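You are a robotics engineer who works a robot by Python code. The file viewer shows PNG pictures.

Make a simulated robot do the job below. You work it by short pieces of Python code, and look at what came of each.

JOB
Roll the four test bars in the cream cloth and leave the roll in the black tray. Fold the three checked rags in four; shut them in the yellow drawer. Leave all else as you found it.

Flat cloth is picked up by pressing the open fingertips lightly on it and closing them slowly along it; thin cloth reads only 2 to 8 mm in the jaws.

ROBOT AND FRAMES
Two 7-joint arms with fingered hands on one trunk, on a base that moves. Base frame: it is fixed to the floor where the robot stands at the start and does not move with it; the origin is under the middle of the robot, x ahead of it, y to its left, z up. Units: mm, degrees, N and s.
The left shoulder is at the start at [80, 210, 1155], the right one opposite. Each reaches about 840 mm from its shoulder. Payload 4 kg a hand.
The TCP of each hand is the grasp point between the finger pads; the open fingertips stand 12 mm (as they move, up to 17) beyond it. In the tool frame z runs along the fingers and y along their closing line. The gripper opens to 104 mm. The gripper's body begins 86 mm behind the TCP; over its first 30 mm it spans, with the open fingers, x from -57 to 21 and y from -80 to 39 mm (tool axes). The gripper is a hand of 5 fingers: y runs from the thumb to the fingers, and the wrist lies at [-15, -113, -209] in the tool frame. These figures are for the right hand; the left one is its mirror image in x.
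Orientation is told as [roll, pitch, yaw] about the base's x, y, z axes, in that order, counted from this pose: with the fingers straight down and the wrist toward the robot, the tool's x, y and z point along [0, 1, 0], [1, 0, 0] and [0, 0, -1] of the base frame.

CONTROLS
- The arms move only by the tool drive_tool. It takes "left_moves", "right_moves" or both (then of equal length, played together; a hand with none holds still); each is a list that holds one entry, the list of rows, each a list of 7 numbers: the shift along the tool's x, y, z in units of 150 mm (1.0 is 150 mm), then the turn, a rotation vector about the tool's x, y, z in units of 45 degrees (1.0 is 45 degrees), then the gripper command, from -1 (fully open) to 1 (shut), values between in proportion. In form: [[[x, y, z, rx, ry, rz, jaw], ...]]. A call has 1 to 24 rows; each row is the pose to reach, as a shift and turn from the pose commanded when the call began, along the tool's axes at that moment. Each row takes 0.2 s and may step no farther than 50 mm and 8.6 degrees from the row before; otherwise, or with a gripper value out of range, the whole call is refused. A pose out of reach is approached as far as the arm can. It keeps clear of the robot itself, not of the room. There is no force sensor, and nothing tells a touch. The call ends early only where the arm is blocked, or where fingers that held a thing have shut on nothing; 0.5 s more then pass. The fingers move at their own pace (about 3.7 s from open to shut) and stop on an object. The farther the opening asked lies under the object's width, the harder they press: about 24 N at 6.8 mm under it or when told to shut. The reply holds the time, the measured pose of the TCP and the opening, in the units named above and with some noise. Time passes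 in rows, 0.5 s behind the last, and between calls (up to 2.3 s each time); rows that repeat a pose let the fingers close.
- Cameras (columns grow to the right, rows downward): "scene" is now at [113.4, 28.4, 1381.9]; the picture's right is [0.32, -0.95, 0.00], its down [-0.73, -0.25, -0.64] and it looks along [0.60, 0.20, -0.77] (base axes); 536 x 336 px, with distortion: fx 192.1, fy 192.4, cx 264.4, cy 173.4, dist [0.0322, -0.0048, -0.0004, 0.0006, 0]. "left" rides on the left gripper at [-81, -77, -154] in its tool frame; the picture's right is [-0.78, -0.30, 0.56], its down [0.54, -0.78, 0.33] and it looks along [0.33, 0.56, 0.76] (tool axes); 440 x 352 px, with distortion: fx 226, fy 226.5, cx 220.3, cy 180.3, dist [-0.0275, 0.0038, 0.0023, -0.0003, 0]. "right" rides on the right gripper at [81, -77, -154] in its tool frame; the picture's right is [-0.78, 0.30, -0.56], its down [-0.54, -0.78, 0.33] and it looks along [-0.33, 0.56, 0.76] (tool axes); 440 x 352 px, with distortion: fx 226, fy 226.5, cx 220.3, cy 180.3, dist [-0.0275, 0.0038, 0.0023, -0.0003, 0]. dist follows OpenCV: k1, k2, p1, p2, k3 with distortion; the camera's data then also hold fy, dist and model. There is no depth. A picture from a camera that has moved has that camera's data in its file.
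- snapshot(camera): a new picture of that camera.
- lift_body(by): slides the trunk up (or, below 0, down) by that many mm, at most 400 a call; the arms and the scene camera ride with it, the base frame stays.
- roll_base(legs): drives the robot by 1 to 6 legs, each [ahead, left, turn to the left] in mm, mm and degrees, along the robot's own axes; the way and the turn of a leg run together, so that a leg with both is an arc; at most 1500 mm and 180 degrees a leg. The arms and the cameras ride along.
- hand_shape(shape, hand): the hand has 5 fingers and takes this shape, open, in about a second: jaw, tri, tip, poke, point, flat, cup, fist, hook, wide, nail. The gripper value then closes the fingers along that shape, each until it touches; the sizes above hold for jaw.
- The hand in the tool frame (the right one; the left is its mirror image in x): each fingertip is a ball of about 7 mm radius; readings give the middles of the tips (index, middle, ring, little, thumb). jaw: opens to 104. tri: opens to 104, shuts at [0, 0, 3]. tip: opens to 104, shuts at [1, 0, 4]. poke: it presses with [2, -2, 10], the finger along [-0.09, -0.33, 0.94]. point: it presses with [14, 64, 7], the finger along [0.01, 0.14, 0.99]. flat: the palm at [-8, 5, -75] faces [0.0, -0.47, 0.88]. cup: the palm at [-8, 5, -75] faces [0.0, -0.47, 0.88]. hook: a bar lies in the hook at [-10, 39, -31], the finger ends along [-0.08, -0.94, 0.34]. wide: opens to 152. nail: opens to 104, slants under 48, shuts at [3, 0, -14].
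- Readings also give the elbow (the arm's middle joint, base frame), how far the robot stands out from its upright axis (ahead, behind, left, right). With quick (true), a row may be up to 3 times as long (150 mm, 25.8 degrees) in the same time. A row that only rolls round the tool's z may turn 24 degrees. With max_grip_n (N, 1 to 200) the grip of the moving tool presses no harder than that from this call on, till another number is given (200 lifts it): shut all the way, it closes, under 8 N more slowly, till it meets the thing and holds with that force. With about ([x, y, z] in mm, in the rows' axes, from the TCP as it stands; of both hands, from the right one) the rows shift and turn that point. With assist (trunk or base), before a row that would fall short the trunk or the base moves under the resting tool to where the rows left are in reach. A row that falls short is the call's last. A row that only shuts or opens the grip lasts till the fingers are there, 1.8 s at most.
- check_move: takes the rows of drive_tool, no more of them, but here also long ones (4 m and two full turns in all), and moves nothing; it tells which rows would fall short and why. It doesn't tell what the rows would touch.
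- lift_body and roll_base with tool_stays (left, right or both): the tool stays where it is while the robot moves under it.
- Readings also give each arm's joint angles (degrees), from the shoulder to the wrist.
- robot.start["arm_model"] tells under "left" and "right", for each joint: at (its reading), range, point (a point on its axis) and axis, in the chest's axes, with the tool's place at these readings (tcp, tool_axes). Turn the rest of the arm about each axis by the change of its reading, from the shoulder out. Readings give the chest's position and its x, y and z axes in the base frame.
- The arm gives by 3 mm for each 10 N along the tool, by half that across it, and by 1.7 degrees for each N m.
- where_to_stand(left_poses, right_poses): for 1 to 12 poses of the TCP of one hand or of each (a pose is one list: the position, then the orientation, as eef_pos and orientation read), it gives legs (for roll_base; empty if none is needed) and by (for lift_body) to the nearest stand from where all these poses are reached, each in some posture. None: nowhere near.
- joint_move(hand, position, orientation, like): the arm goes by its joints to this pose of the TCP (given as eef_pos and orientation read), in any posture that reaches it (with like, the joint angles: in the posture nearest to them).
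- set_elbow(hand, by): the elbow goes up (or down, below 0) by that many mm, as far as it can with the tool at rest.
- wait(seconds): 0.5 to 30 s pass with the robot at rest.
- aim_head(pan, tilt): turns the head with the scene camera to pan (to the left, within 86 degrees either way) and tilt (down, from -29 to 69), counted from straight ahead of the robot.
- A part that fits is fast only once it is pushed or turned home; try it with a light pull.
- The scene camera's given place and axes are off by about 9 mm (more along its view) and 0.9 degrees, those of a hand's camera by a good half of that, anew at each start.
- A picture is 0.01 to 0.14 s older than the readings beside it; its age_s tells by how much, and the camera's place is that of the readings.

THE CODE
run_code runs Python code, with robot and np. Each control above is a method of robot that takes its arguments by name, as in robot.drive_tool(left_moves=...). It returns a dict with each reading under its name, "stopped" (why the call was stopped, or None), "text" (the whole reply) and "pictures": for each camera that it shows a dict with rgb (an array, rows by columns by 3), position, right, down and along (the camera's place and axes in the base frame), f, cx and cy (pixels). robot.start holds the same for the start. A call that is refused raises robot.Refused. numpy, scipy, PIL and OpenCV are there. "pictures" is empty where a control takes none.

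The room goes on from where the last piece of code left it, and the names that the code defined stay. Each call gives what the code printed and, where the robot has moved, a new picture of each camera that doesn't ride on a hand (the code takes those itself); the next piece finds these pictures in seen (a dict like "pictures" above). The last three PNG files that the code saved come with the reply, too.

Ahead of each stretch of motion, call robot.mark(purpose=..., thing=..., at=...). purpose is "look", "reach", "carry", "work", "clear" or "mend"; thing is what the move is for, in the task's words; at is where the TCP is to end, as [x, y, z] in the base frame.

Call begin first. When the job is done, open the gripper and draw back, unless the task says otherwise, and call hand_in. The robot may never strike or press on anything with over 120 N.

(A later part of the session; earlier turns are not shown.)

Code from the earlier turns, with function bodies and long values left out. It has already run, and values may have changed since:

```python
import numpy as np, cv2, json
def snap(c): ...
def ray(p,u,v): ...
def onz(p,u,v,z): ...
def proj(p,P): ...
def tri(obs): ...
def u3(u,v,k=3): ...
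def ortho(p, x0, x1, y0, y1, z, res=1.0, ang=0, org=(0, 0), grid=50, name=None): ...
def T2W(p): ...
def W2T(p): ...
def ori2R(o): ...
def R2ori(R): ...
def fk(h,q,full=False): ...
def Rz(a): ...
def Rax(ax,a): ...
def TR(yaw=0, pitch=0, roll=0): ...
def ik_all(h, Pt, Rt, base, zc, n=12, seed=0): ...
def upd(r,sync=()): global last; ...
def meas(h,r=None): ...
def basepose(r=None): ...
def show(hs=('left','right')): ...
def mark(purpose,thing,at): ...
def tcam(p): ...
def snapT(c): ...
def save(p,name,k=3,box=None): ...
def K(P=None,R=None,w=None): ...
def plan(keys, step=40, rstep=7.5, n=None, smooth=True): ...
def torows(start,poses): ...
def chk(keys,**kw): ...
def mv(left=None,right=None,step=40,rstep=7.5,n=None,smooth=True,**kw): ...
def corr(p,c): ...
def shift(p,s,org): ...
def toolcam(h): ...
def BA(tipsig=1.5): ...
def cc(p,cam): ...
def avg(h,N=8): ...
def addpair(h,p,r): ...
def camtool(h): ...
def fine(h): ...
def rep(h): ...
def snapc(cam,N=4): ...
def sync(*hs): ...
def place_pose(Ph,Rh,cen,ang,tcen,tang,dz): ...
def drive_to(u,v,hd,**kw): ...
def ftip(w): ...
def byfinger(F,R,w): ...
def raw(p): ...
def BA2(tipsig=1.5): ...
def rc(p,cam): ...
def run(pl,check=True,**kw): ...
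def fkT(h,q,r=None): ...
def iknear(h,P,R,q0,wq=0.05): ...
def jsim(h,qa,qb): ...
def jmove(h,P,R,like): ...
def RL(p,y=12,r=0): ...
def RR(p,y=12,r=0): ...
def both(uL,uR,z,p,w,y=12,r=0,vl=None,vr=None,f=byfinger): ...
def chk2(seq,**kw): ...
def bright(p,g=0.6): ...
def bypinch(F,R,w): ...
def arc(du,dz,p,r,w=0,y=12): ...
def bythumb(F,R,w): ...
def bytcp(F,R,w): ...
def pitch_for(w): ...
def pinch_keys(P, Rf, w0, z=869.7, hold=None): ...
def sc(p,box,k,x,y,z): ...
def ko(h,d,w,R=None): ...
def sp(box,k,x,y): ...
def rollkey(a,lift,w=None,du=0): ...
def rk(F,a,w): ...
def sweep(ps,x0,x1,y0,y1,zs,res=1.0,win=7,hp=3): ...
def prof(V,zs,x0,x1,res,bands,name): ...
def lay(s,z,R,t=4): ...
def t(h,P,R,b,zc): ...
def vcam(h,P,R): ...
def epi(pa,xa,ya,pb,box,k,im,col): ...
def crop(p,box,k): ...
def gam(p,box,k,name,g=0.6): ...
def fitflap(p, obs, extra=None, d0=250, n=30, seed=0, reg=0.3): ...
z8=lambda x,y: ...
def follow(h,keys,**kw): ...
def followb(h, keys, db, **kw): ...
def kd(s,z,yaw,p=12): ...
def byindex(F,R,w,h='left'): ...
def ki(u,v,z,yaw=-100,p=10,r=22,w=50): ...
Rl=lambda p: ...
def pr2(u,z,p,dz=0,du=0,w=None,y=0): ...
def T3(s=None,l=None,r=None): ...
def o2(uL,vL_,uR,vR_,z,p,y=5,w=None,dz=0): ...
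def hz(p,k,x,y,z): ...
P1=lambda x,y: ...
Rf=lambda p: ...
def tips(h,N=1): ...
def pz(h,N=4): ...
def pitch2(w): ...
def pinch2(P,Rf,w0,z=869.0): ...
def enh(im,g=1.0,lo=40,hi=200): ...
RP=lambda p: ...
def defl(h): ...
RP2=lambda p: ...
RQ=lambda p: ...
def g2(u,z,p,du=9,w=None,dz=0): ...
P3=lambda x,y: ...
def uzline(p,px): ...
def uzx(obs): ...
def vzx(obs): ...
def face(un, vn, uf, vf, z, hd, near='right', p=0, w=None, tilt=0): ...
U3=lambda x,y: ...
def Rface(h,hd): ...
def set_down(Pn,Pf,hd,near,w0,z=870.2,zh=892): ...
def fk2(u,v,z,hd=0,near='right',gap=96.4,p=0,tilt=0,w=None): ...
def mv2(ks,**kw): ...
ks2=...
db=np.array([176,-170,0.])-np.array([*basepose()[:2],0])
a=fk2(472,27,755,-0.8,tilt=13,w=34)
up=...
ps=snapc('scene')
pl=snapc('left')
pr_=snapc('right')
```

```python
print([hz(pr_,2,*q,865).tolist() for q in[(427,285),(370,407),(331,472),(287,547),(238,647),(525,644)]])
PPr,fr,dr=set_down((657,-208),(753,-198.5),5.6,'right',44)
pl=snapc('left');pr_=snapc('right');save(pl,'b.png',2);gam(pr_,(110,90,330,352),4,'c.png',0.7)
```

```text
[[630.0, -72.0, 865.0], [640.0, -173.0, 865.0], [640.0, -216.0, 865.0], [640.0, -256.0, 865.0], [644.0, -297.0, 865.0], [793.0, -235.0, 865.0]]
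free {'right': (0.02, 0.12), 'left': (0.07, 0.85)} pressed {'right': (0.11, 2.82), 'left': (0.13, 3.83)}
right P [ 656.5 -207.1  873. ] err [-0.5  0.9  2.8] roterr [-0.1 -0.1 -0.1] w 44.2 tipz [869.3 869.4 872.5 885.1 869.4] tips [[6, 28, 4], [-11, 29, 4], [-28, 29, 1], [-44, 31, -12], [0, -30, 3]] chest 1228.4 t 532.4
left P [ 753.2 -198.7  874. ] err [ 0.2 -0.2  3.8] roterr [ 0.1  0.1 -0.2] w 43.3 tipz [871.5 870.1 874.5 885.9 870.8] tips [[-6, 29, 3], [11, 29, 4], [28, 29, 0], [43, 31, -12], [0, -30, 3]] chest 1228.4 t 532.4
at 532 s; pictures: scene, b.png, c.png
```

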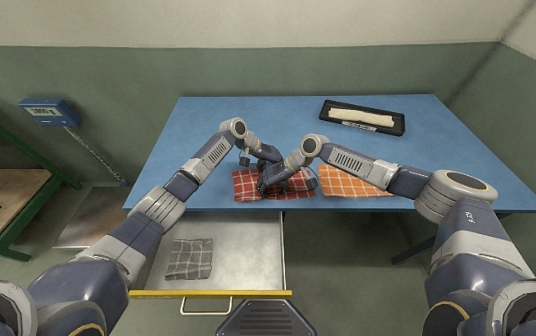

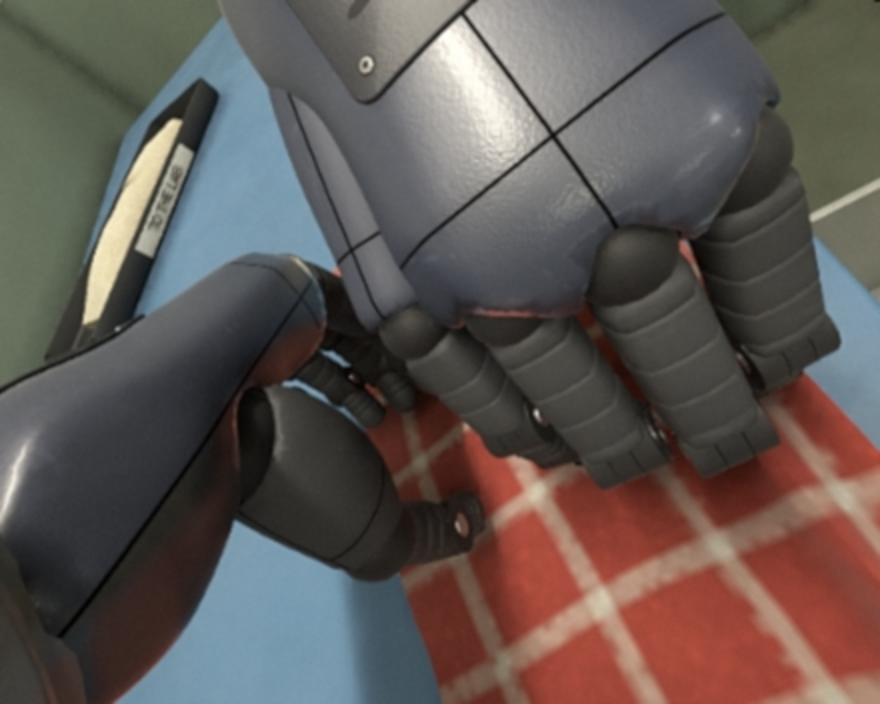

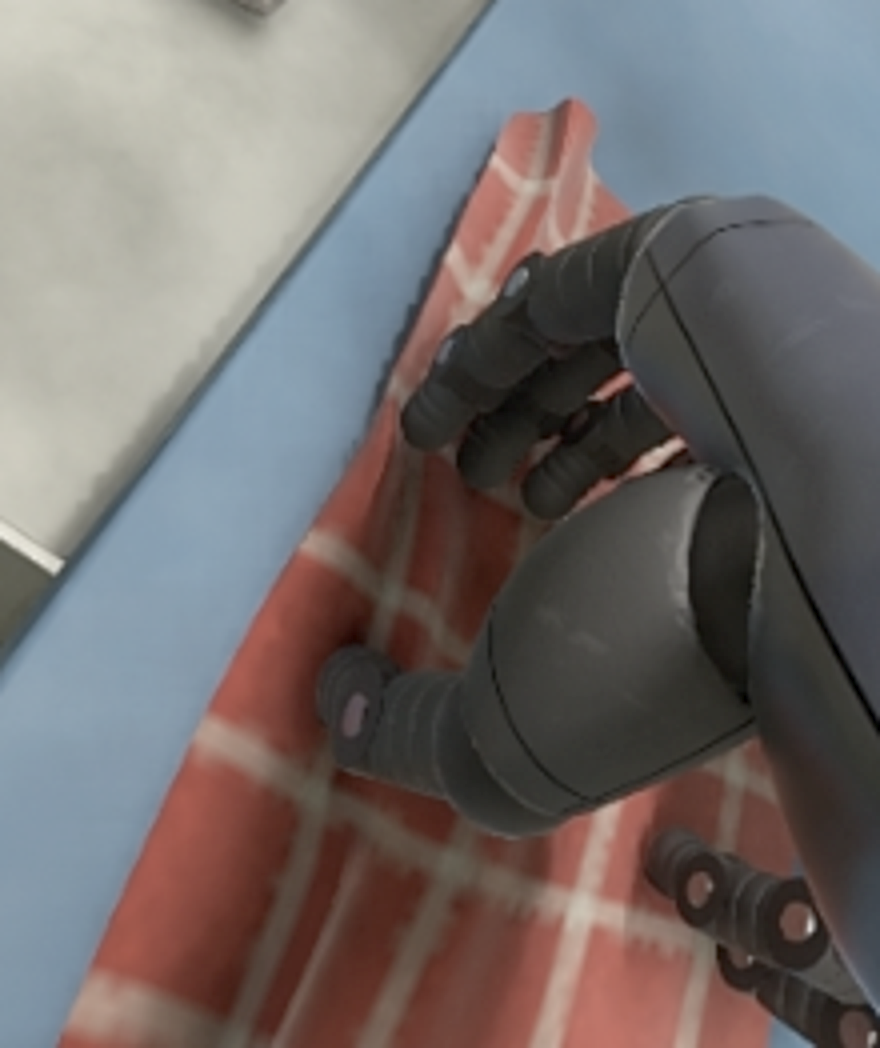

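```python
mv(**{h:pinch2(PPr[h],Rface(h,5.6),44,870.2) for h in PPr},smooth=False,max_grip_n=14)
for h in PPr: rep(h)
ps=snapc('scene');pl=snapc('left');pr_=snapc('right');gam(ps,(220,140,340,220),10,'a.png',0.8);save(pl,'b.png',2);gam(pr_,(110,90,330,352),4,'c.png',0.7)
lift=[fk2(705,-203,893,5.6,p=-4),fk2(703,-203,965,4,p=-2),fk2(690,-200,1038,2)]
ks=[fk2(590,-190,1032,0),fk2(490,-178,1005,-0.8),fk2(472,-180,950,-0.8),fk2(472,-200,892,-0.8)]
ks2=[fk2(472,-196,876,-0.8),fk2(472,-152,852,-0.8,tilt=-3),fk2(472,-108,812,-0.8,tilt=-8),fk2(472,-72,774,-0.8,tilt=-13),fk2(472,-44,754,-0.8,tilt=-16)]
A=lift+ks+ks2
for i in (3,5,7,9,12):
    a=A[:i];print(i,followb('left',[k[0] for k in a],(0,0)),'\n ',followb('right',[k[1] for k in a],(0,0)))
```

```text
right P [ 656.1 -207.3  871.7] err [-0.9  0.7  2. ] roterr [-0.1  0.  -0.1] w 14.1 tipz [870.1 869.9 871.4 884.3 873. ] tips [[6, 12, 2], [-11, 12, 3], [-28, 10, 1], [-43, 12, -12], [1, -3, -2]] chest 1228.3 t 535.0
left P [ 753.8 -198.2  873.5] err [0.8 0.3 3.8] roterr [ 0.  -0.3  0.1] w 9.7 tipz [869.8 870.9 872.5 886.8 873.5] tips [[-7, 11, 4], [11, 12, 3], [28, 8, 2], [43, 9, -12], [-2, -5, 0]] chest 1228.3 t 535.0
3 ([6, 72, -45, 56, 76, -89, -49], 'err', np.float64(0.0), 'margin', 26, 'elb', [530.0, 77.0, 1120.0], 'wrist', [749.0, -85.0, 1247.0]) 
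  ([32, 88, -83, 85, 111, -68, -43], 'err', np.float64(0.0), 'margin', 36, 'elb', [494.0, -562.0, 1213.0], 'wrist', [661.0, -315.0, 1247.0])
5 ([23, 47, -53, 108, 69, -97, -26], 'err', np.float64(0.0), 'margin', 18, 'elb', [442.0, 130.0, 1016.0], 'wrist', [555.0, -66.0, 1214.0]) 
  ([39, 89, -93, 128, 87, -51, 0], 'err', np.float64(0.0), 'margin', 19, 'elb', [471.0, -591.0, 1223.0], 'wrist', [455.0, -291.0, 1214.0])
7 ([29, 29, -67, 105, 54, -86, -38], 'err', np.float64(0.0), 'margin', 18, 'elb', [366.0, 118.0, 963.0], 'wrist', [537.0, -88.0, 1101.0]) 
  ([45, 76, -119, 126, 62, -39, -2], 'err', np.float64(0.0), 'margin', 17, 'elb', [444.0, -607.0, 1164.0], 'wrist', [437.0, -313.0, 1101.0])
9 ([48, 18, -71, 104, 52, -88, -57], 'err', np.float64(0.0), 'margin', 18, 'elb', [296.0, 110.0, 941.0], 'wrist', [537.0, -29.0, 1055.0]) 
  ([32, 65, -117, 117, 51, -46, 7], 'err', np.float64(0.0), 'margin', 17, 'elb', [474.0, -549.0, 1110.0], 'wrist', [437.0, -254.0, 1067.0])
12 ([74, 7, -63, 82, 58, -97, -101], 'err', np.float64(0.0), 'margin', 18, 'elb', [243.0, 64.0, 930.0], 'wrist', [538.0, 122.0, 924.0]) 
  ([-6, 55, -106, 83, 51, -53, 12], 'err', np.float64(0.0), 'margin', 17, 'elb', [501.0, -379.0, 1062.0], 'wrist', [438.0, -95.0, 986.0])
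at 535 s; pictures: scene, a.png, b.png, c.png
```

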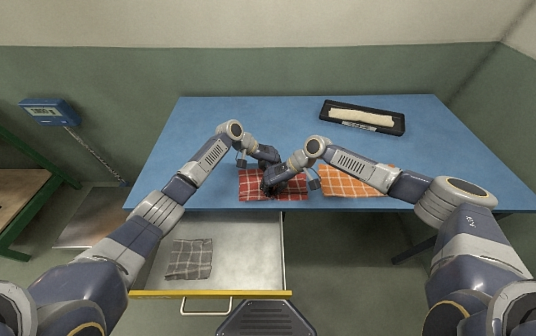

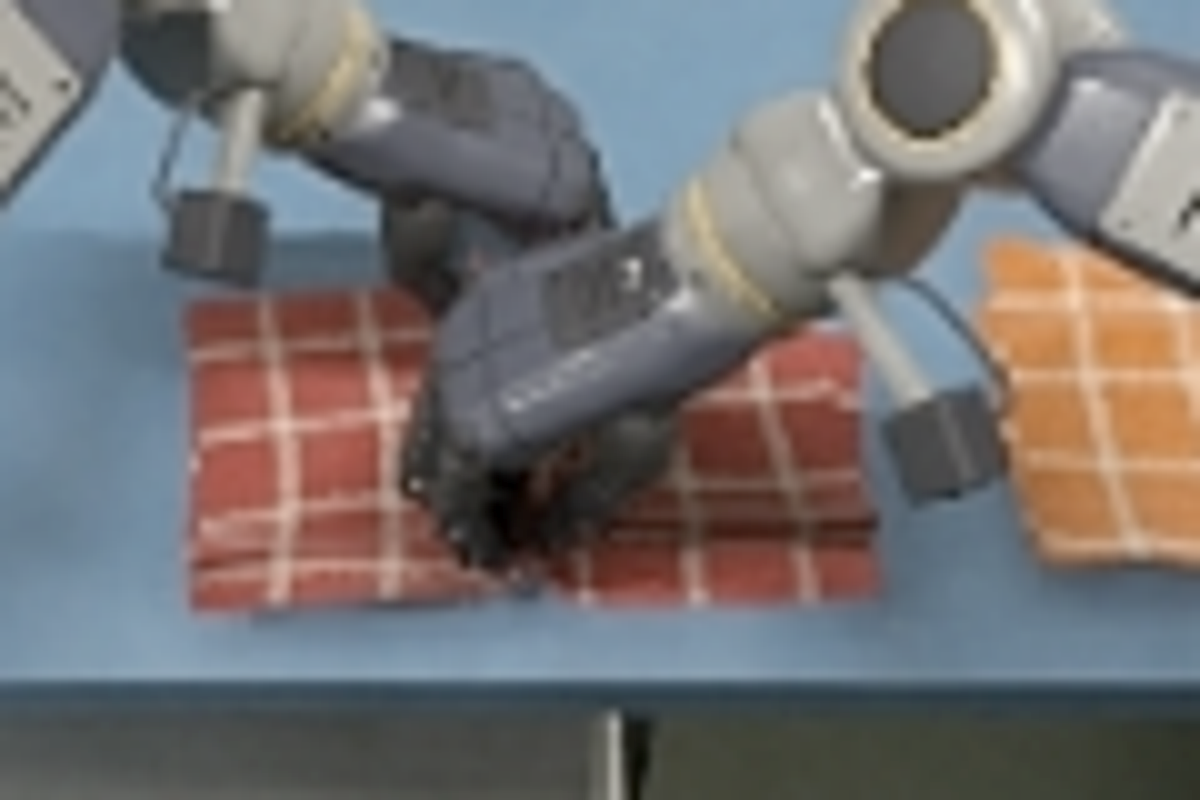

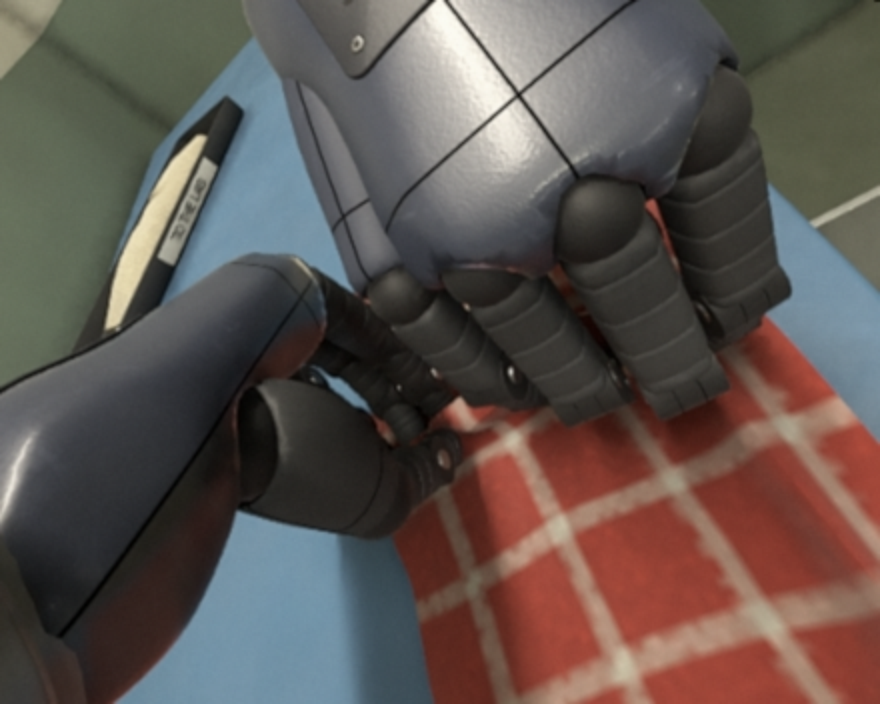

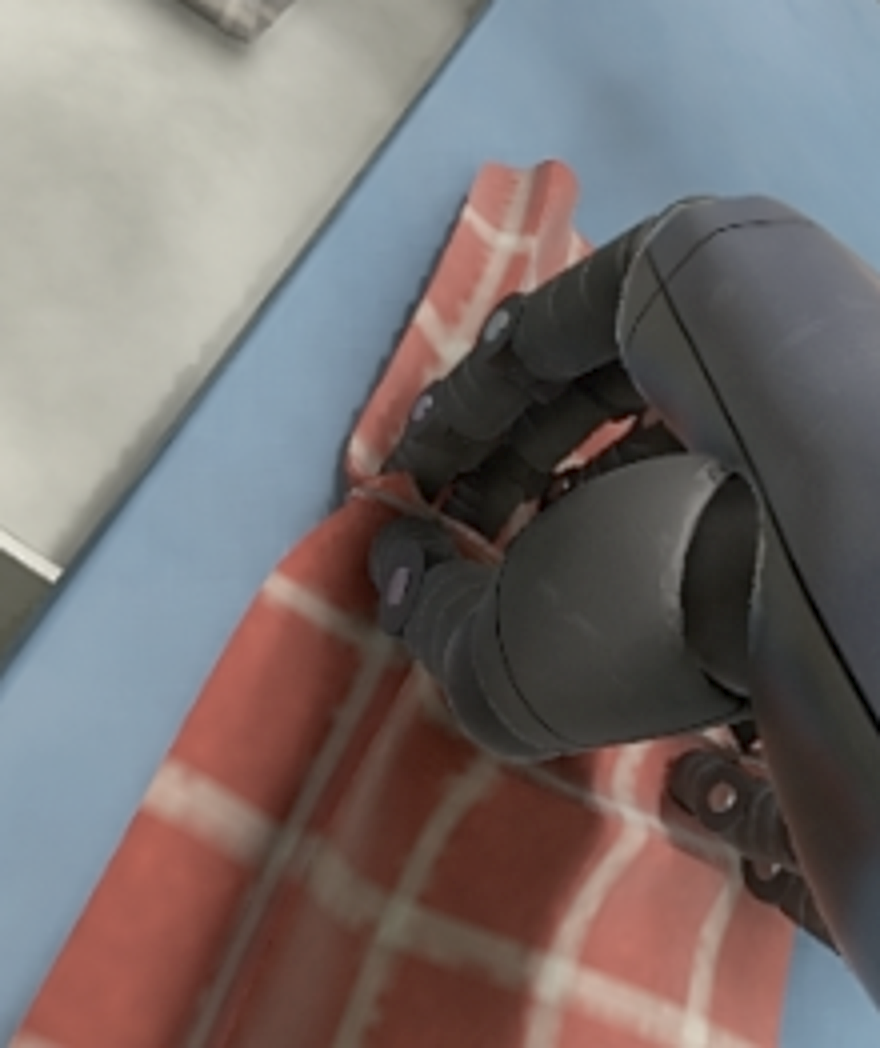

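```python
mark('work','red checked rag: second fold',[642,-202,1038])
mv(left=[k[0] for k in lift],right=[k[1] for k in lift],step=[8,20,22])
show()
ps=snapc('scene');pl=snapc('left');pr_=snapc('right');gam(ps,(215,100,345,220),8,'a.png',0.8);save(pl,'b.png',2);gam(pr_,(110,90,330,352),4,'c.png',0.7)
```

```text
t 538.5 base [ 174.1 -177.1   -0.4] chest z 1229.6
left P [ 737.2 -198.7 1038. ] ori [  0.1  -0.1 -87.8] err [-1.  -0.4 -0. ] w 8.6 q [6.6, 70.9, -44.9, 57.9, 75.4, -88.9, -47.9] elb [ 527.   80. 1118.]
right P [ 642.1 -201.4 1038.7] ori [ 0.2  0.  92. ] err [0.3 0.3 0.7] w 9.7 q [32.2, 88.0, -83.7, 85.3, 111.8, -67.9, -43.0] elb [ 492. -563. 1217.]
at 539 s; pictures: scene, a.png, b.png, c.png
```

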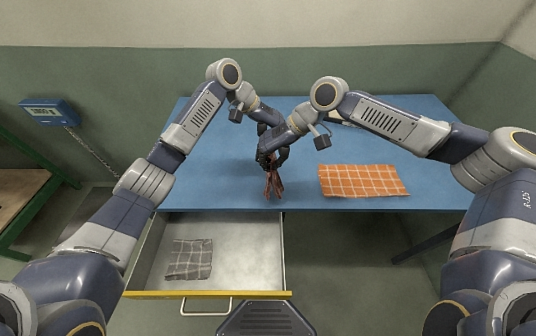

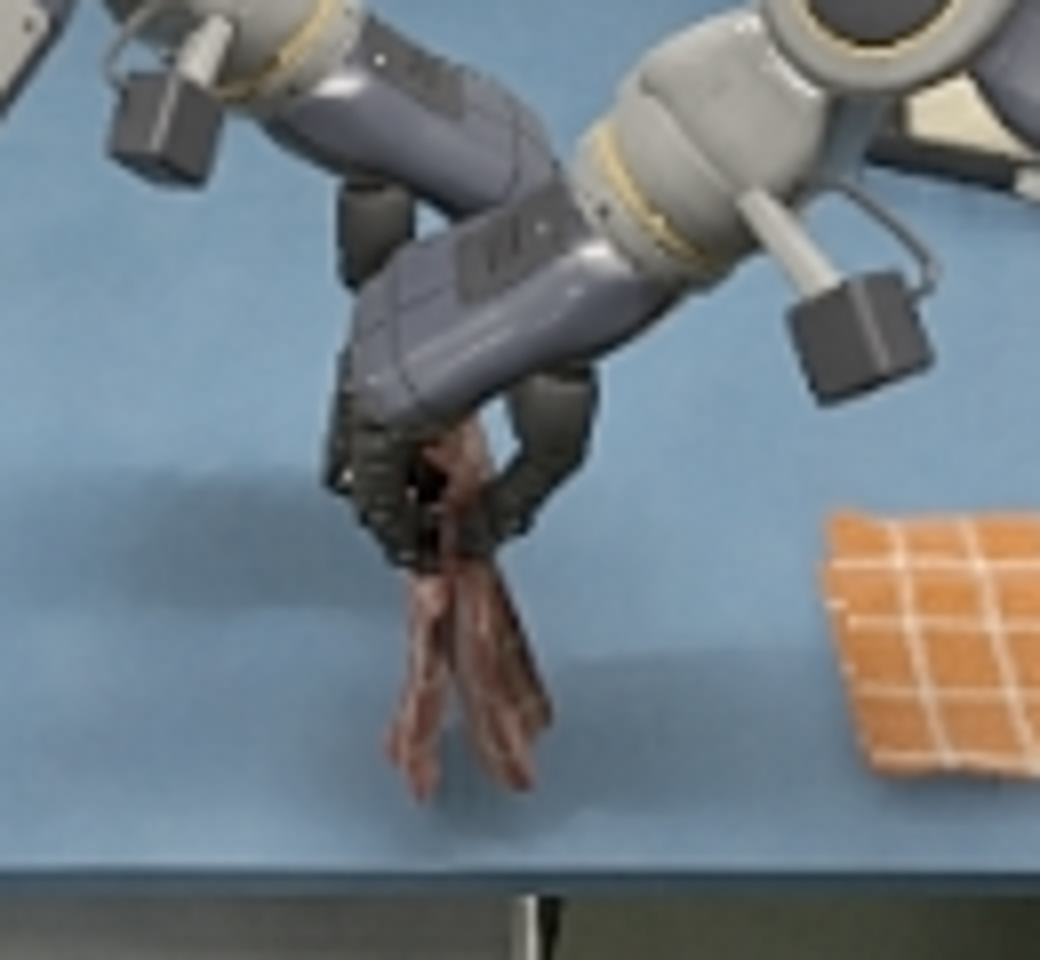

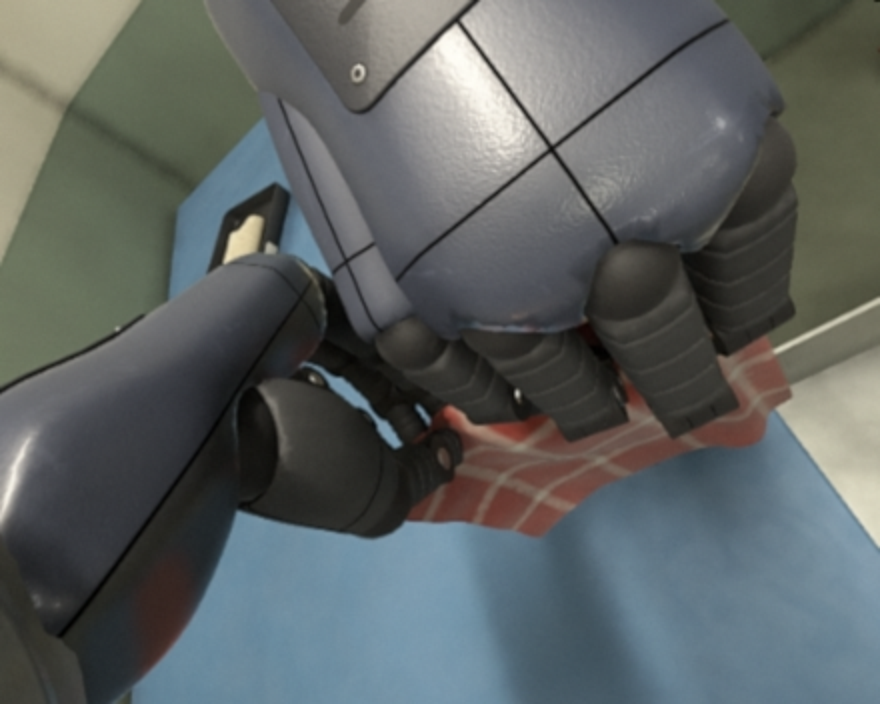

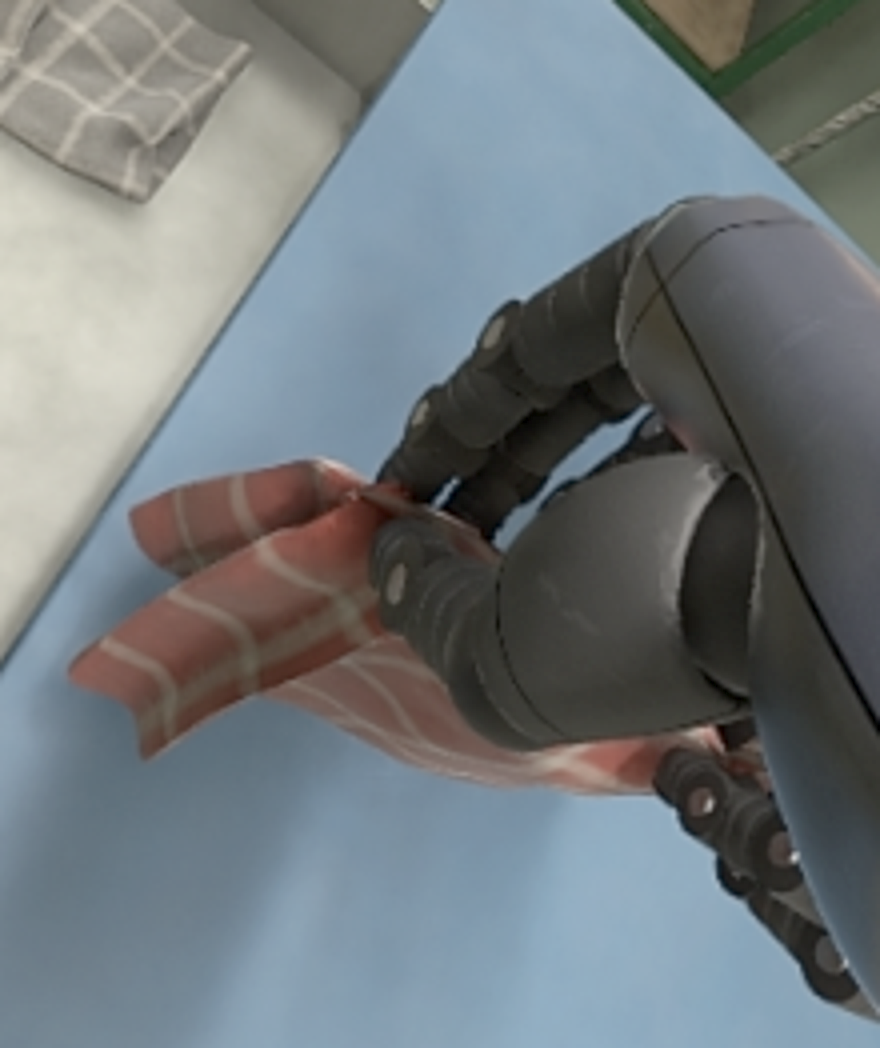

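```python
ks=[fk2(590,-188,1032,0),fk2(494,-174,1005,-0.8),fk2(478,-176,950,-0.8),fk2(478,-197,892,-0.8)]
mark('carry','red checked rag: into the yellow drawer',[430,-44,754])
mv(left=[k[0] for k in ks],right=[k[1] for k in ks],step=[28,28,22,18])
show()
ps=snapc('scene');pl=snapc('left');pr_=snapc('right');gam(ps,(190,180,350,320),7,'a.png',0.8);save(pl,'b.png',2);save(pr_,'c.png',2)
```

```text
t 542.6 base [ 174.1 -177.1   -0.4] chest z 1227.7
left P [ 525.3 -198.1  891.8] ori [ -0.1   0.  -90.8] err [-0.9 -0.4 -0.2] w 8.6 q [29.3, 30.0, -66.8, 104.4, 54.4, -85.4, -38.6] elb [368. 120. 964.]
right P [ 430.1 -195.7  892.8] ori [ 0.2 -0.1 89.4] err [0.3 0.6 0.8] w 9.7 q [42.9, 78.5, -119.4, 125.0, 63.6, -36.7, -1.1] elb [ 454. -600. 1178.]
at 544 s; pictures: scene, a.png, b.png, c.png
```

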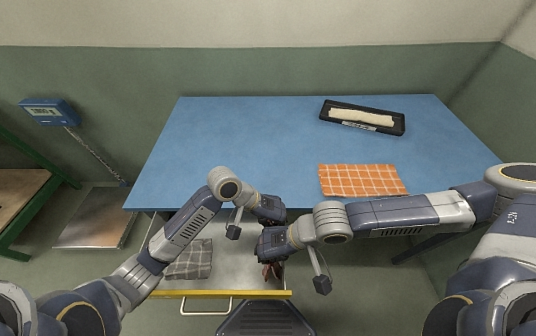

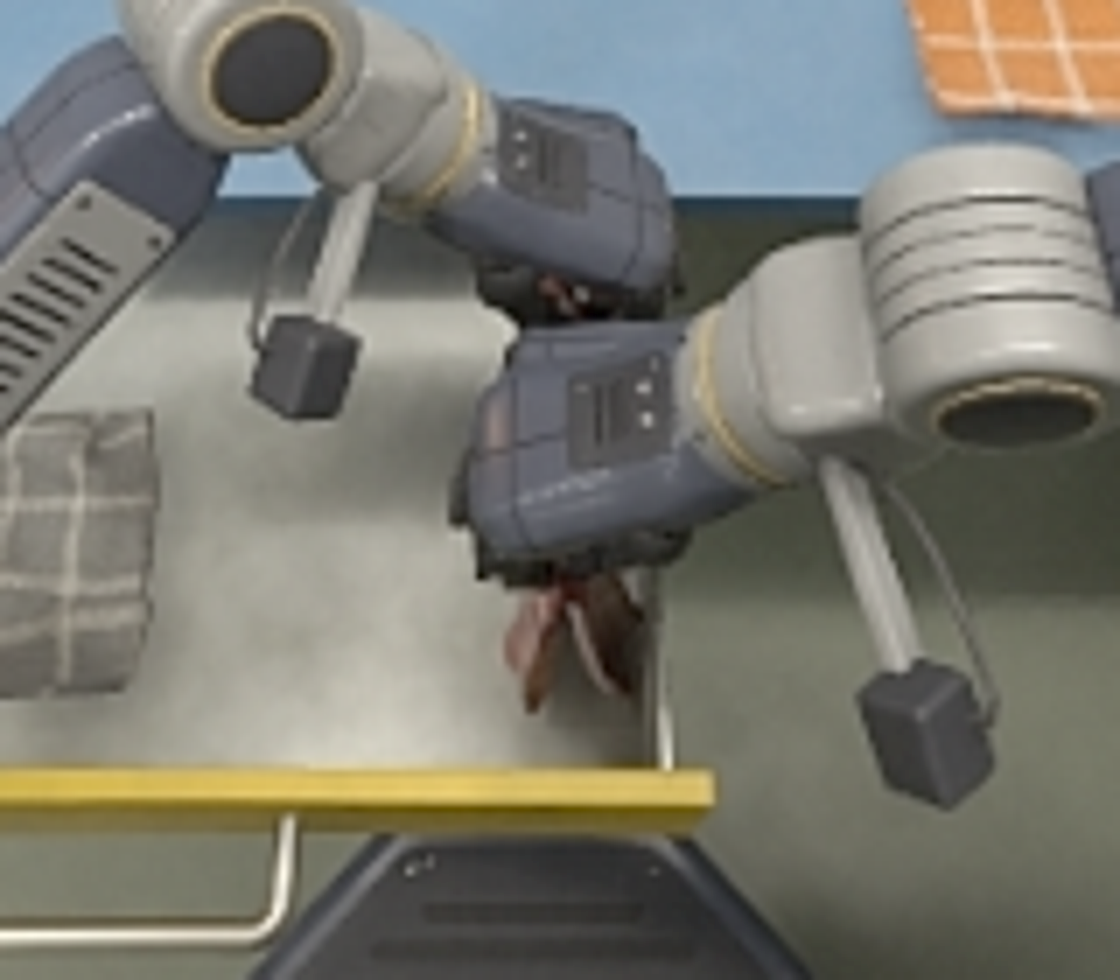

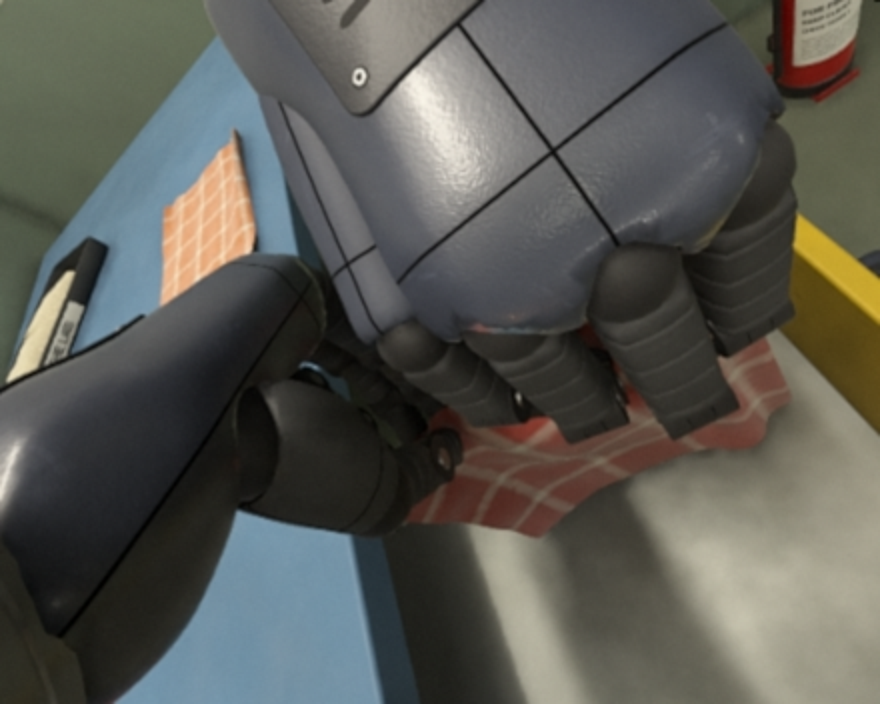

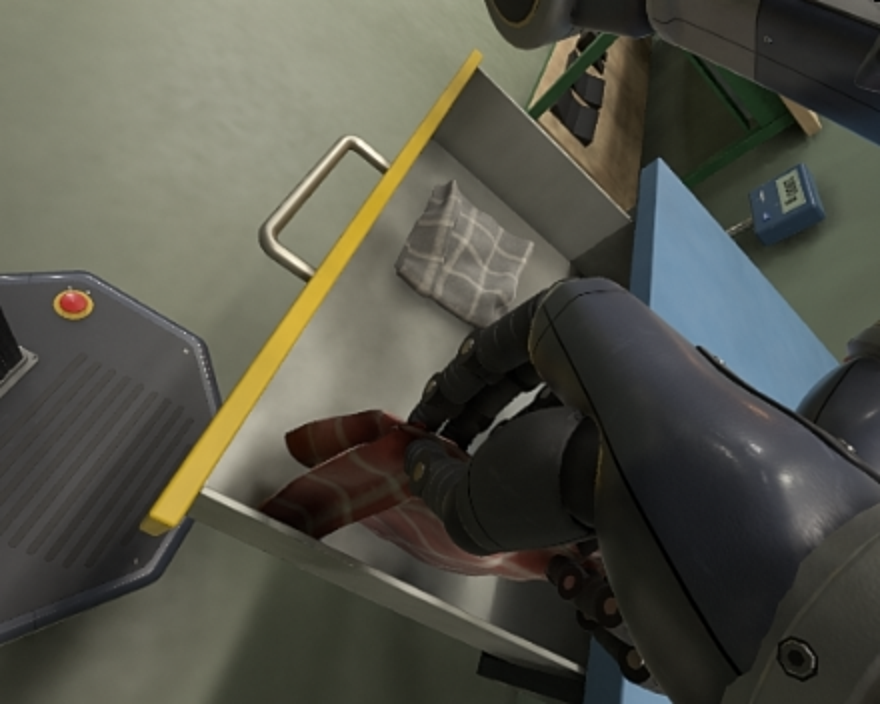

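```python
ks2=[fk2(478,-194,877,-0.8),fk2(478,-150,853,-0.8,tilt=-3),fk2(478,-106,813,-0.8,tilt=-8),fk2(478,-70,775,-0.8,tilt=-12),fk2(478,-42,755,-0.8,tilt=-14)]
mv2(ks2,step=17)
show()
ps=snapc('scene');pl=snapc('left');pr_=snapc('right');gam(ps,(150,190,310,320),7,'a.png',0.8);save(pl,'b.png',2);save(pr_,'c.png',2)
```

```text
([73, 9, -65, 82, 58, -95, -99], 'err', np.float64(0.0), 'margin', 20, 'elb', [246.0, 75.0, 930.0], 'wrist', [543.0, 118.0, 931.0])
([-5, 58, -108, 83, 53, -49, 13], 'err', np.float64(0.0), 'margin', 24, 'elb', [507.0, -382.0, 1072.0], 'wrist', [444.0, -101.0, 986.0])
t 548.1 base [ 174.1 -177.1   -0.4] chest z 1228.5
left P [525.3 -43.2 754.5] ori [  0.1 -14.2 -90.7] err [-0.8 -0.5 -0.5] w 8.6 q [79.1, 9.3, -72.0, 83.1, 59.5, -93.8, -98.5] elb [241.  80. 932.]
right P [430.7 -40.6 754.8] ori [ 0.  14.  89.4] err [ 0.9  0.7 -0.2] w 9.7 q [-4.8, 56.5, -107.4, 83.7, 51.7, -49.4, 12.1] elb [ 504. -384. 1068.]
at 548 s; pictures: scene, a.png, b.png, c.png
```

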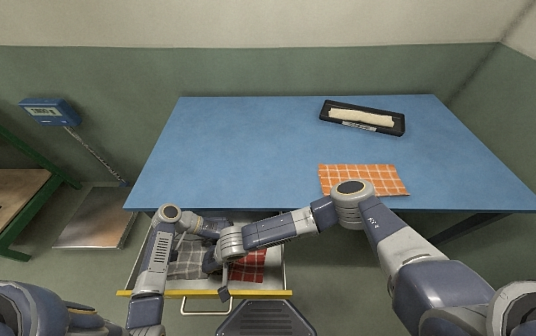

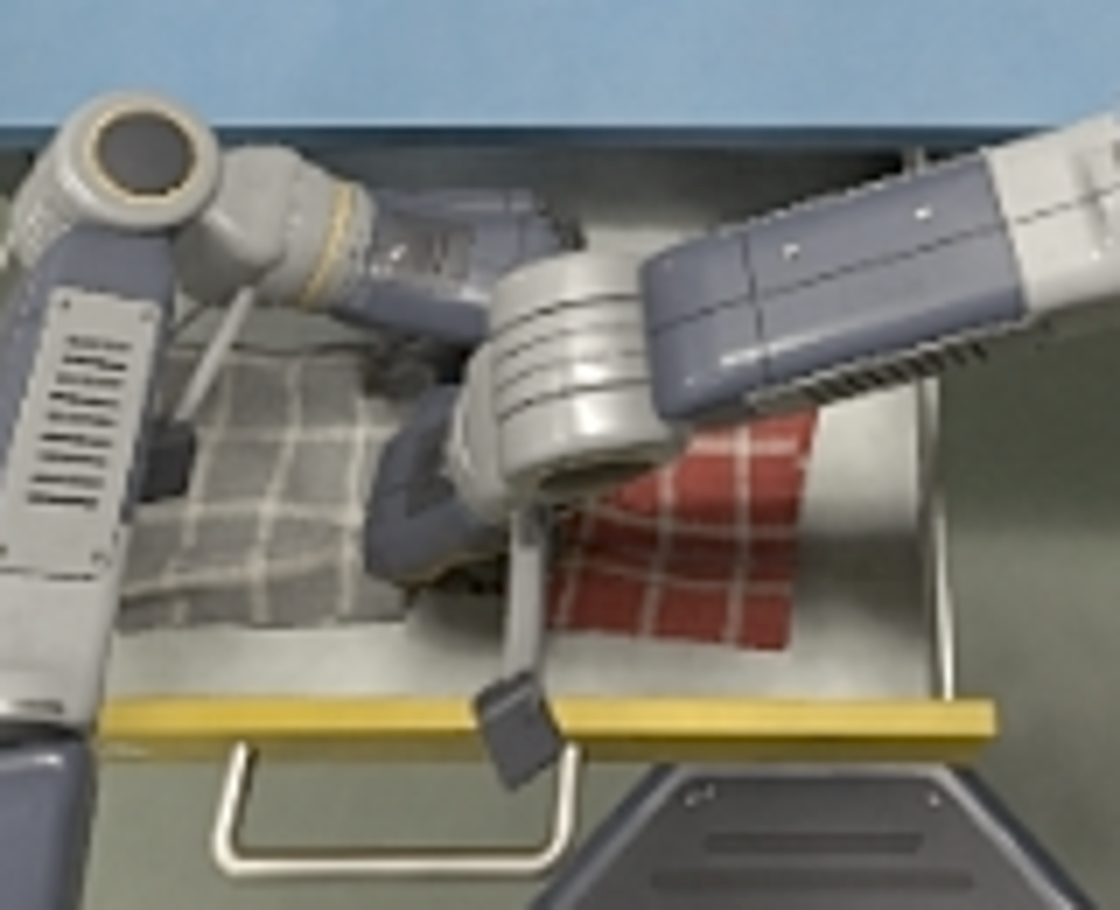

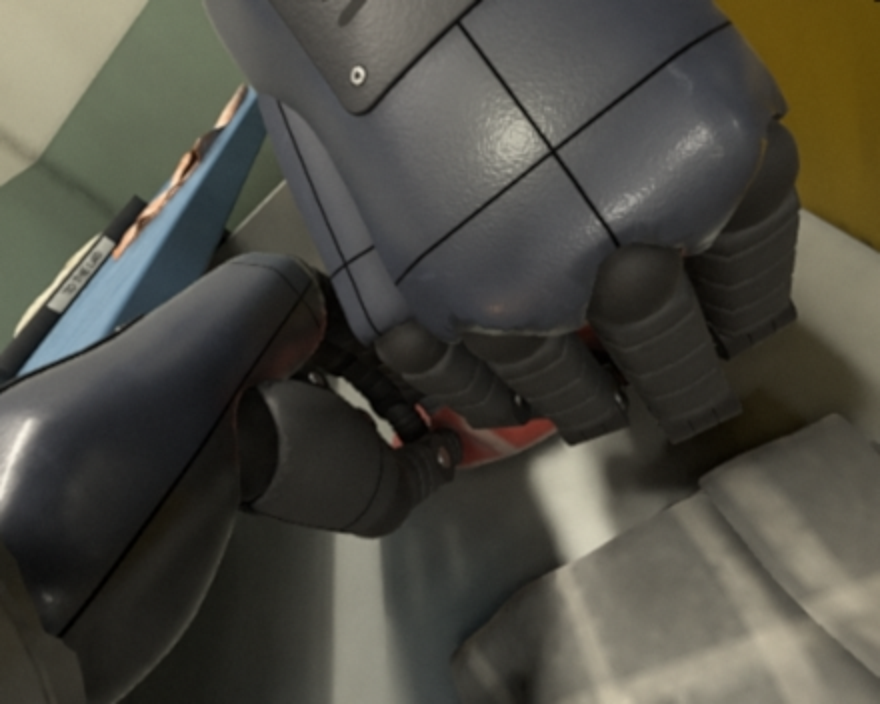

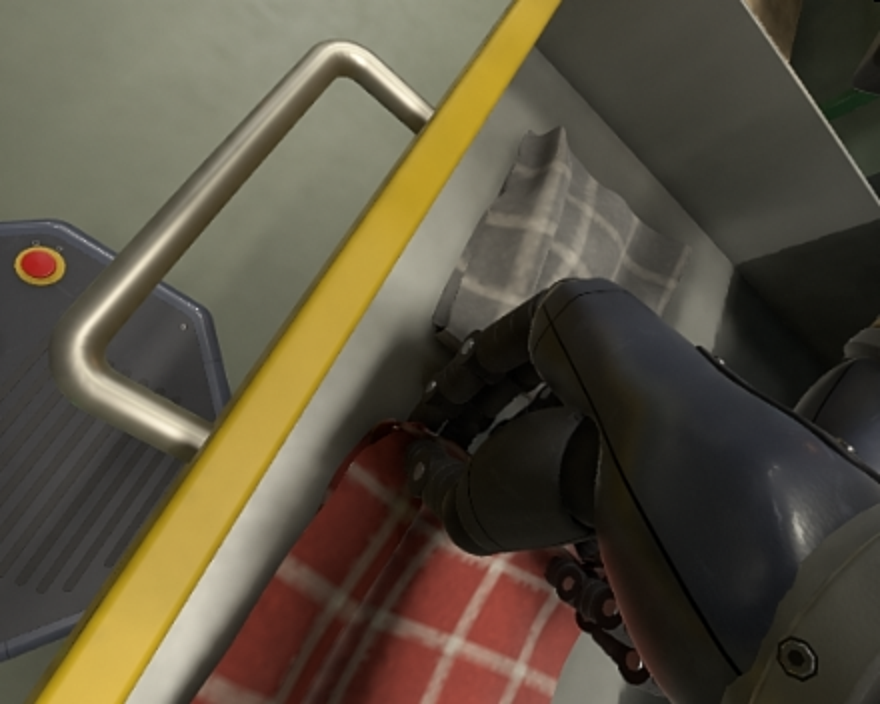

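```python
mark('clear','red checked rag',[432,-45,890])
a=fk2(478,-41,756,-0.8,tilt=-13,w=36)
mv(left=[a[0]],right=[a[1]],smooth=False)
print(last['left_grip_width'],last['right_grip_width'])
db=np.array([174,-510,0.])-np.array([*basepose()[:2],0])
up=[fk2(478,-40,792,-0.8,tilt=-10,w=40),fk2(480,-48,893,-0.5,tilt=0,w=44),fk2(575,-110,945,0,gap=100,w=44),fk2(715-db[0],-538-db[1],935,-0.5,gap=106,w=44)]
mv2(up,step=[12,28,32,32])
ps=snapc('scene');gam(ps,(135,205,295,305),8,'a.png',0.8)
mark('reach','orange checked rag: middle line of the strip',[662,-538,935])
drive_to(174,-510,0)
show()
ps=snapc('scene');pl=snapc('left');pr_=snapc('right');save(ps,'b.png',3);save(pr_,'c.png',2)
```

```text
30.4 28.6
([1, 68, -49, 38, 78, -79, -66], 'err', np.float64(0.0), 'margin', 14, 'elb', [525.0, 55.0, 1104.0], 'wrist', [784.0, -92.0, 1144.0])
([31, 72, -85, 78, 98, -65, -49], 'err', np.float64(0.0), 'margin', 38, 'elb', [483.0, -549.0, 1132.0], 'wrist', [676.0, -318.0, 1144.0])
leg [   1.1 -332.9    0.4]
t 555.9 base [ 172.1 -503.9    0. ] chest z 1228.8
left P [ 767.8 -534.1  934.8] ori [  0.    0.4 -90.5] err [-0.2  0.1 -0.1] w 42.9 q [2.1, 67.5, -49.0, 40.4, 77.5, -78.9, -64.7] elb [ 522. -268. 1102.]
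right P [ 662.8 -533.2  935.2] ori [ 0.   0.  89.9] err [ 0.7 -0.2  0.2] w 44.2 q [30.8, 73.8, -87.5, 79.2, 100.2, -62.8, -48.5] elb [ 487. -878. 1145.]
at 556 s; pictures: scene, a.png, b.png, c.png
```

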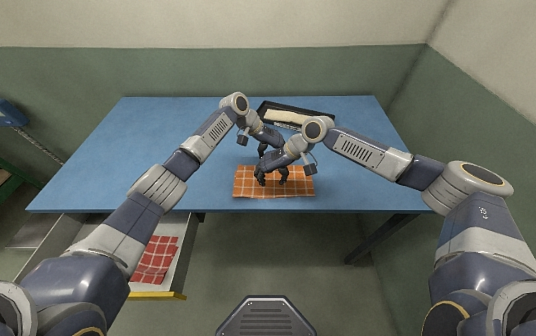

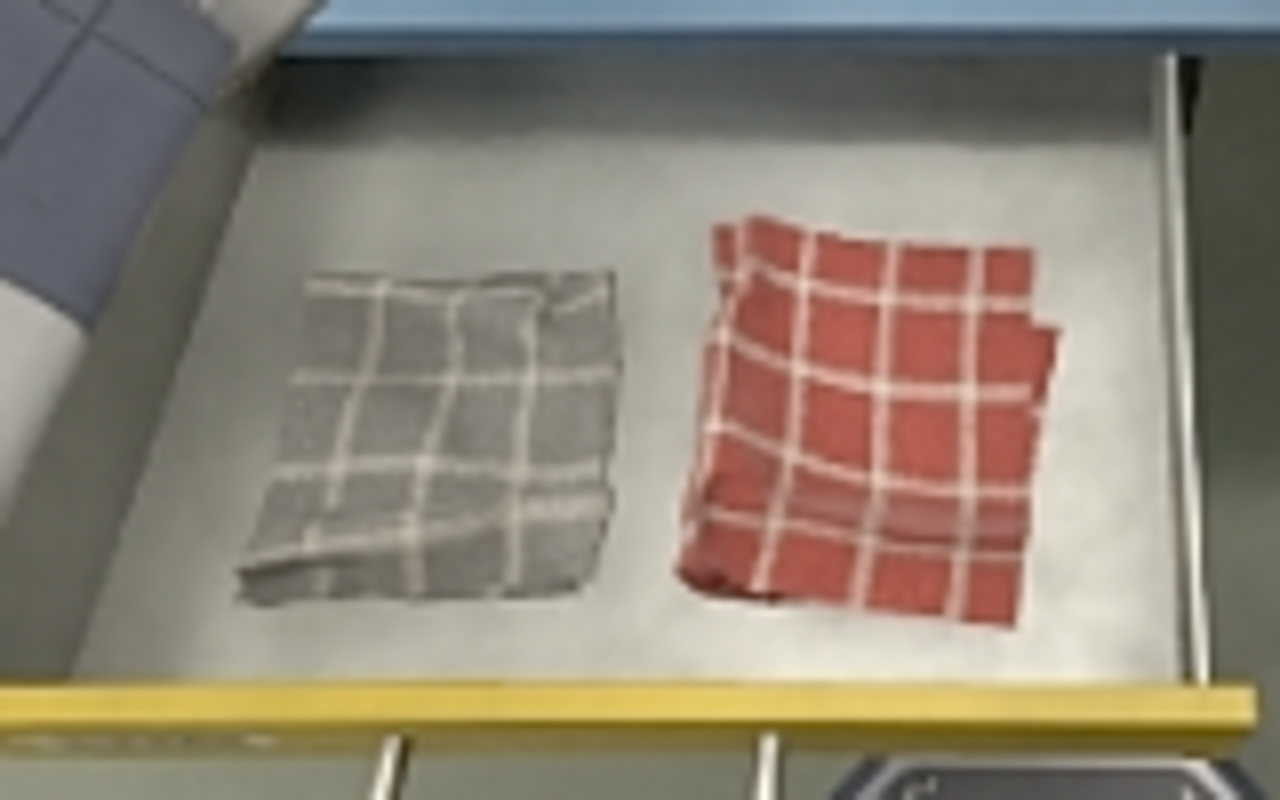

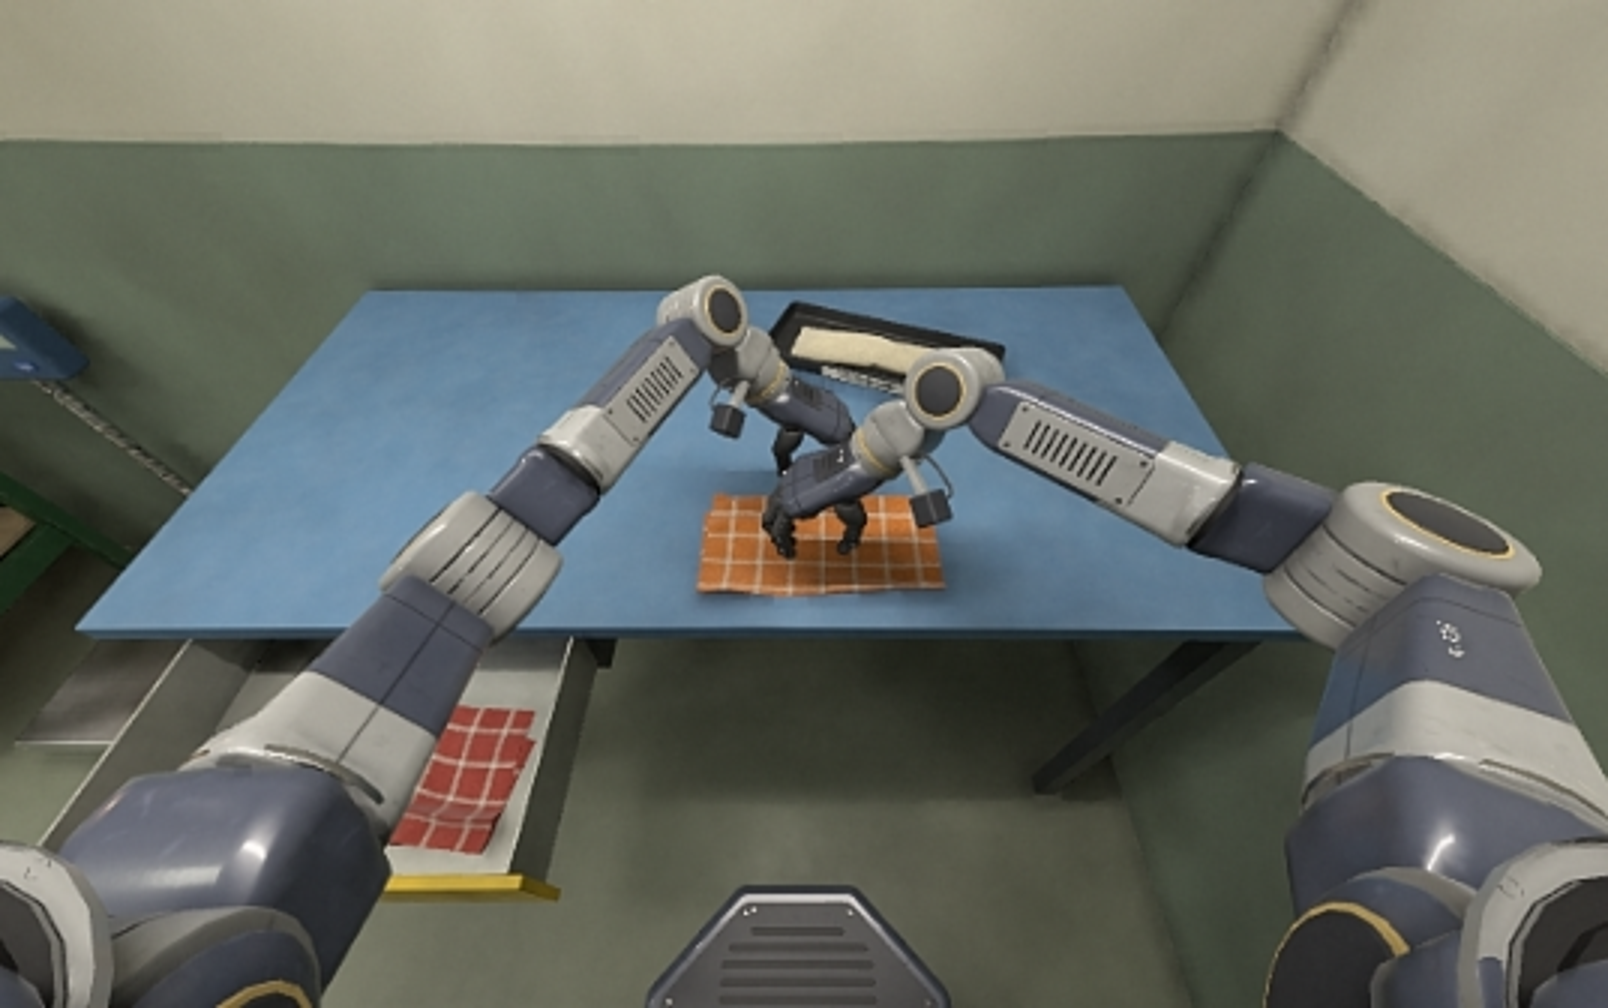

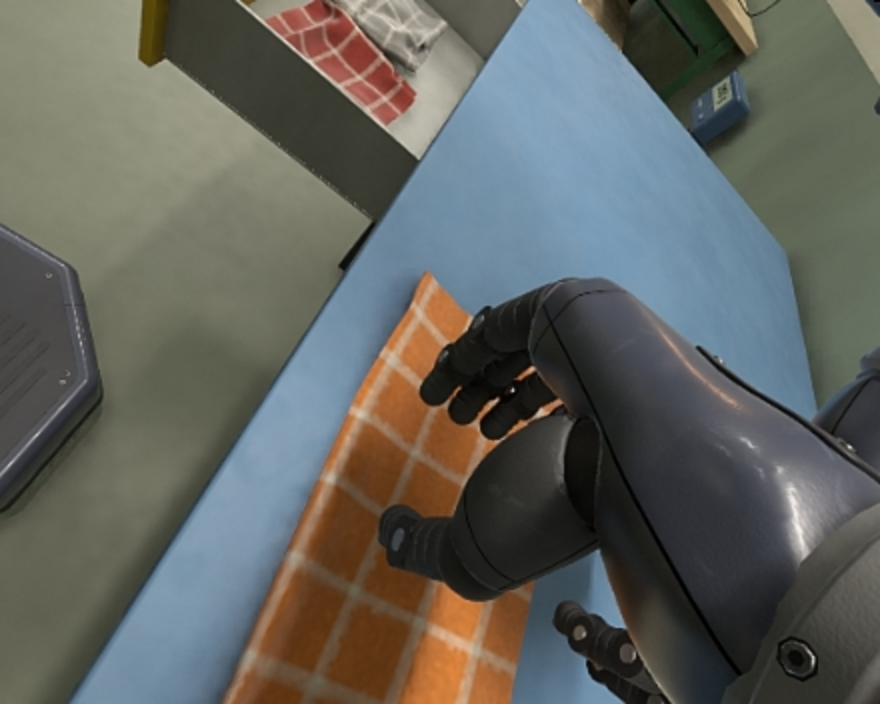

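```python
print([hz(pr_,2,*q,865).tolist() for q in[(426,272),(352,410),(323,478),(290,554),(243,658),(516,668)]])
print([onz(ps,*U3(*q),864).round(0).tolist() for q in[(697,591),(945,588),(714,494),(820,594)]])
PPo,fo,do=set_down((664,-539),(770,-540),-0.5,'right',44)
pl=snapc('left');pr_=snapc('right');save(pl,'b.png',2);gam(pr_,(110,90,330,352),4,'c.png',0.7)
```

```text
[[647.0, -384.0, 865.0], [644.0, -502.0, 865.0], [646.0, -542.0, 865.0], [648.0, -580.0, 865.0], [649.0, -622.0, 865.0], [795.0, -585.0, 865.0]]
[[649.0, -389.0, 864.0], [650.0, -687.0, 864.0], [804.0, -397.0, 864.0], [643.0, -537.0, 864.0]]
free {'right': (0.02, -0.36), 'left': (-0.14, 0.42)} pressed {'right': (0.17, 2.5), 'left': (-0.03, 3.97)}
right P [ 663.7 -536.9  872.7] err [-0.3  2.1  2.5] roterr [-0.2  0.1 -0. ] w 44.7 tipz [869.9 869.6 872.9 885.4 869.3] tips [[6, 29, 3], [-10, 29, 4], [-27, 29, 0], [-43, 31, -12], [0, -31, 3]] chest 1229.3 t 558.7
left P [ 770.1 -537.9  874.2] err [0.1 2.1 4. ] roterr [-0.  -0.2  0. ] w 43.6 tipz [871.  870.5 873.5 886.7 870.8] tips [[-6, 29, 4], [11, 29, 4], [27, 29, 1], [42, 31, -12], [0, -30, 3]] chest 1229.3 t 558.7
at 559 s; pictures: scene, b.png, c.png
```

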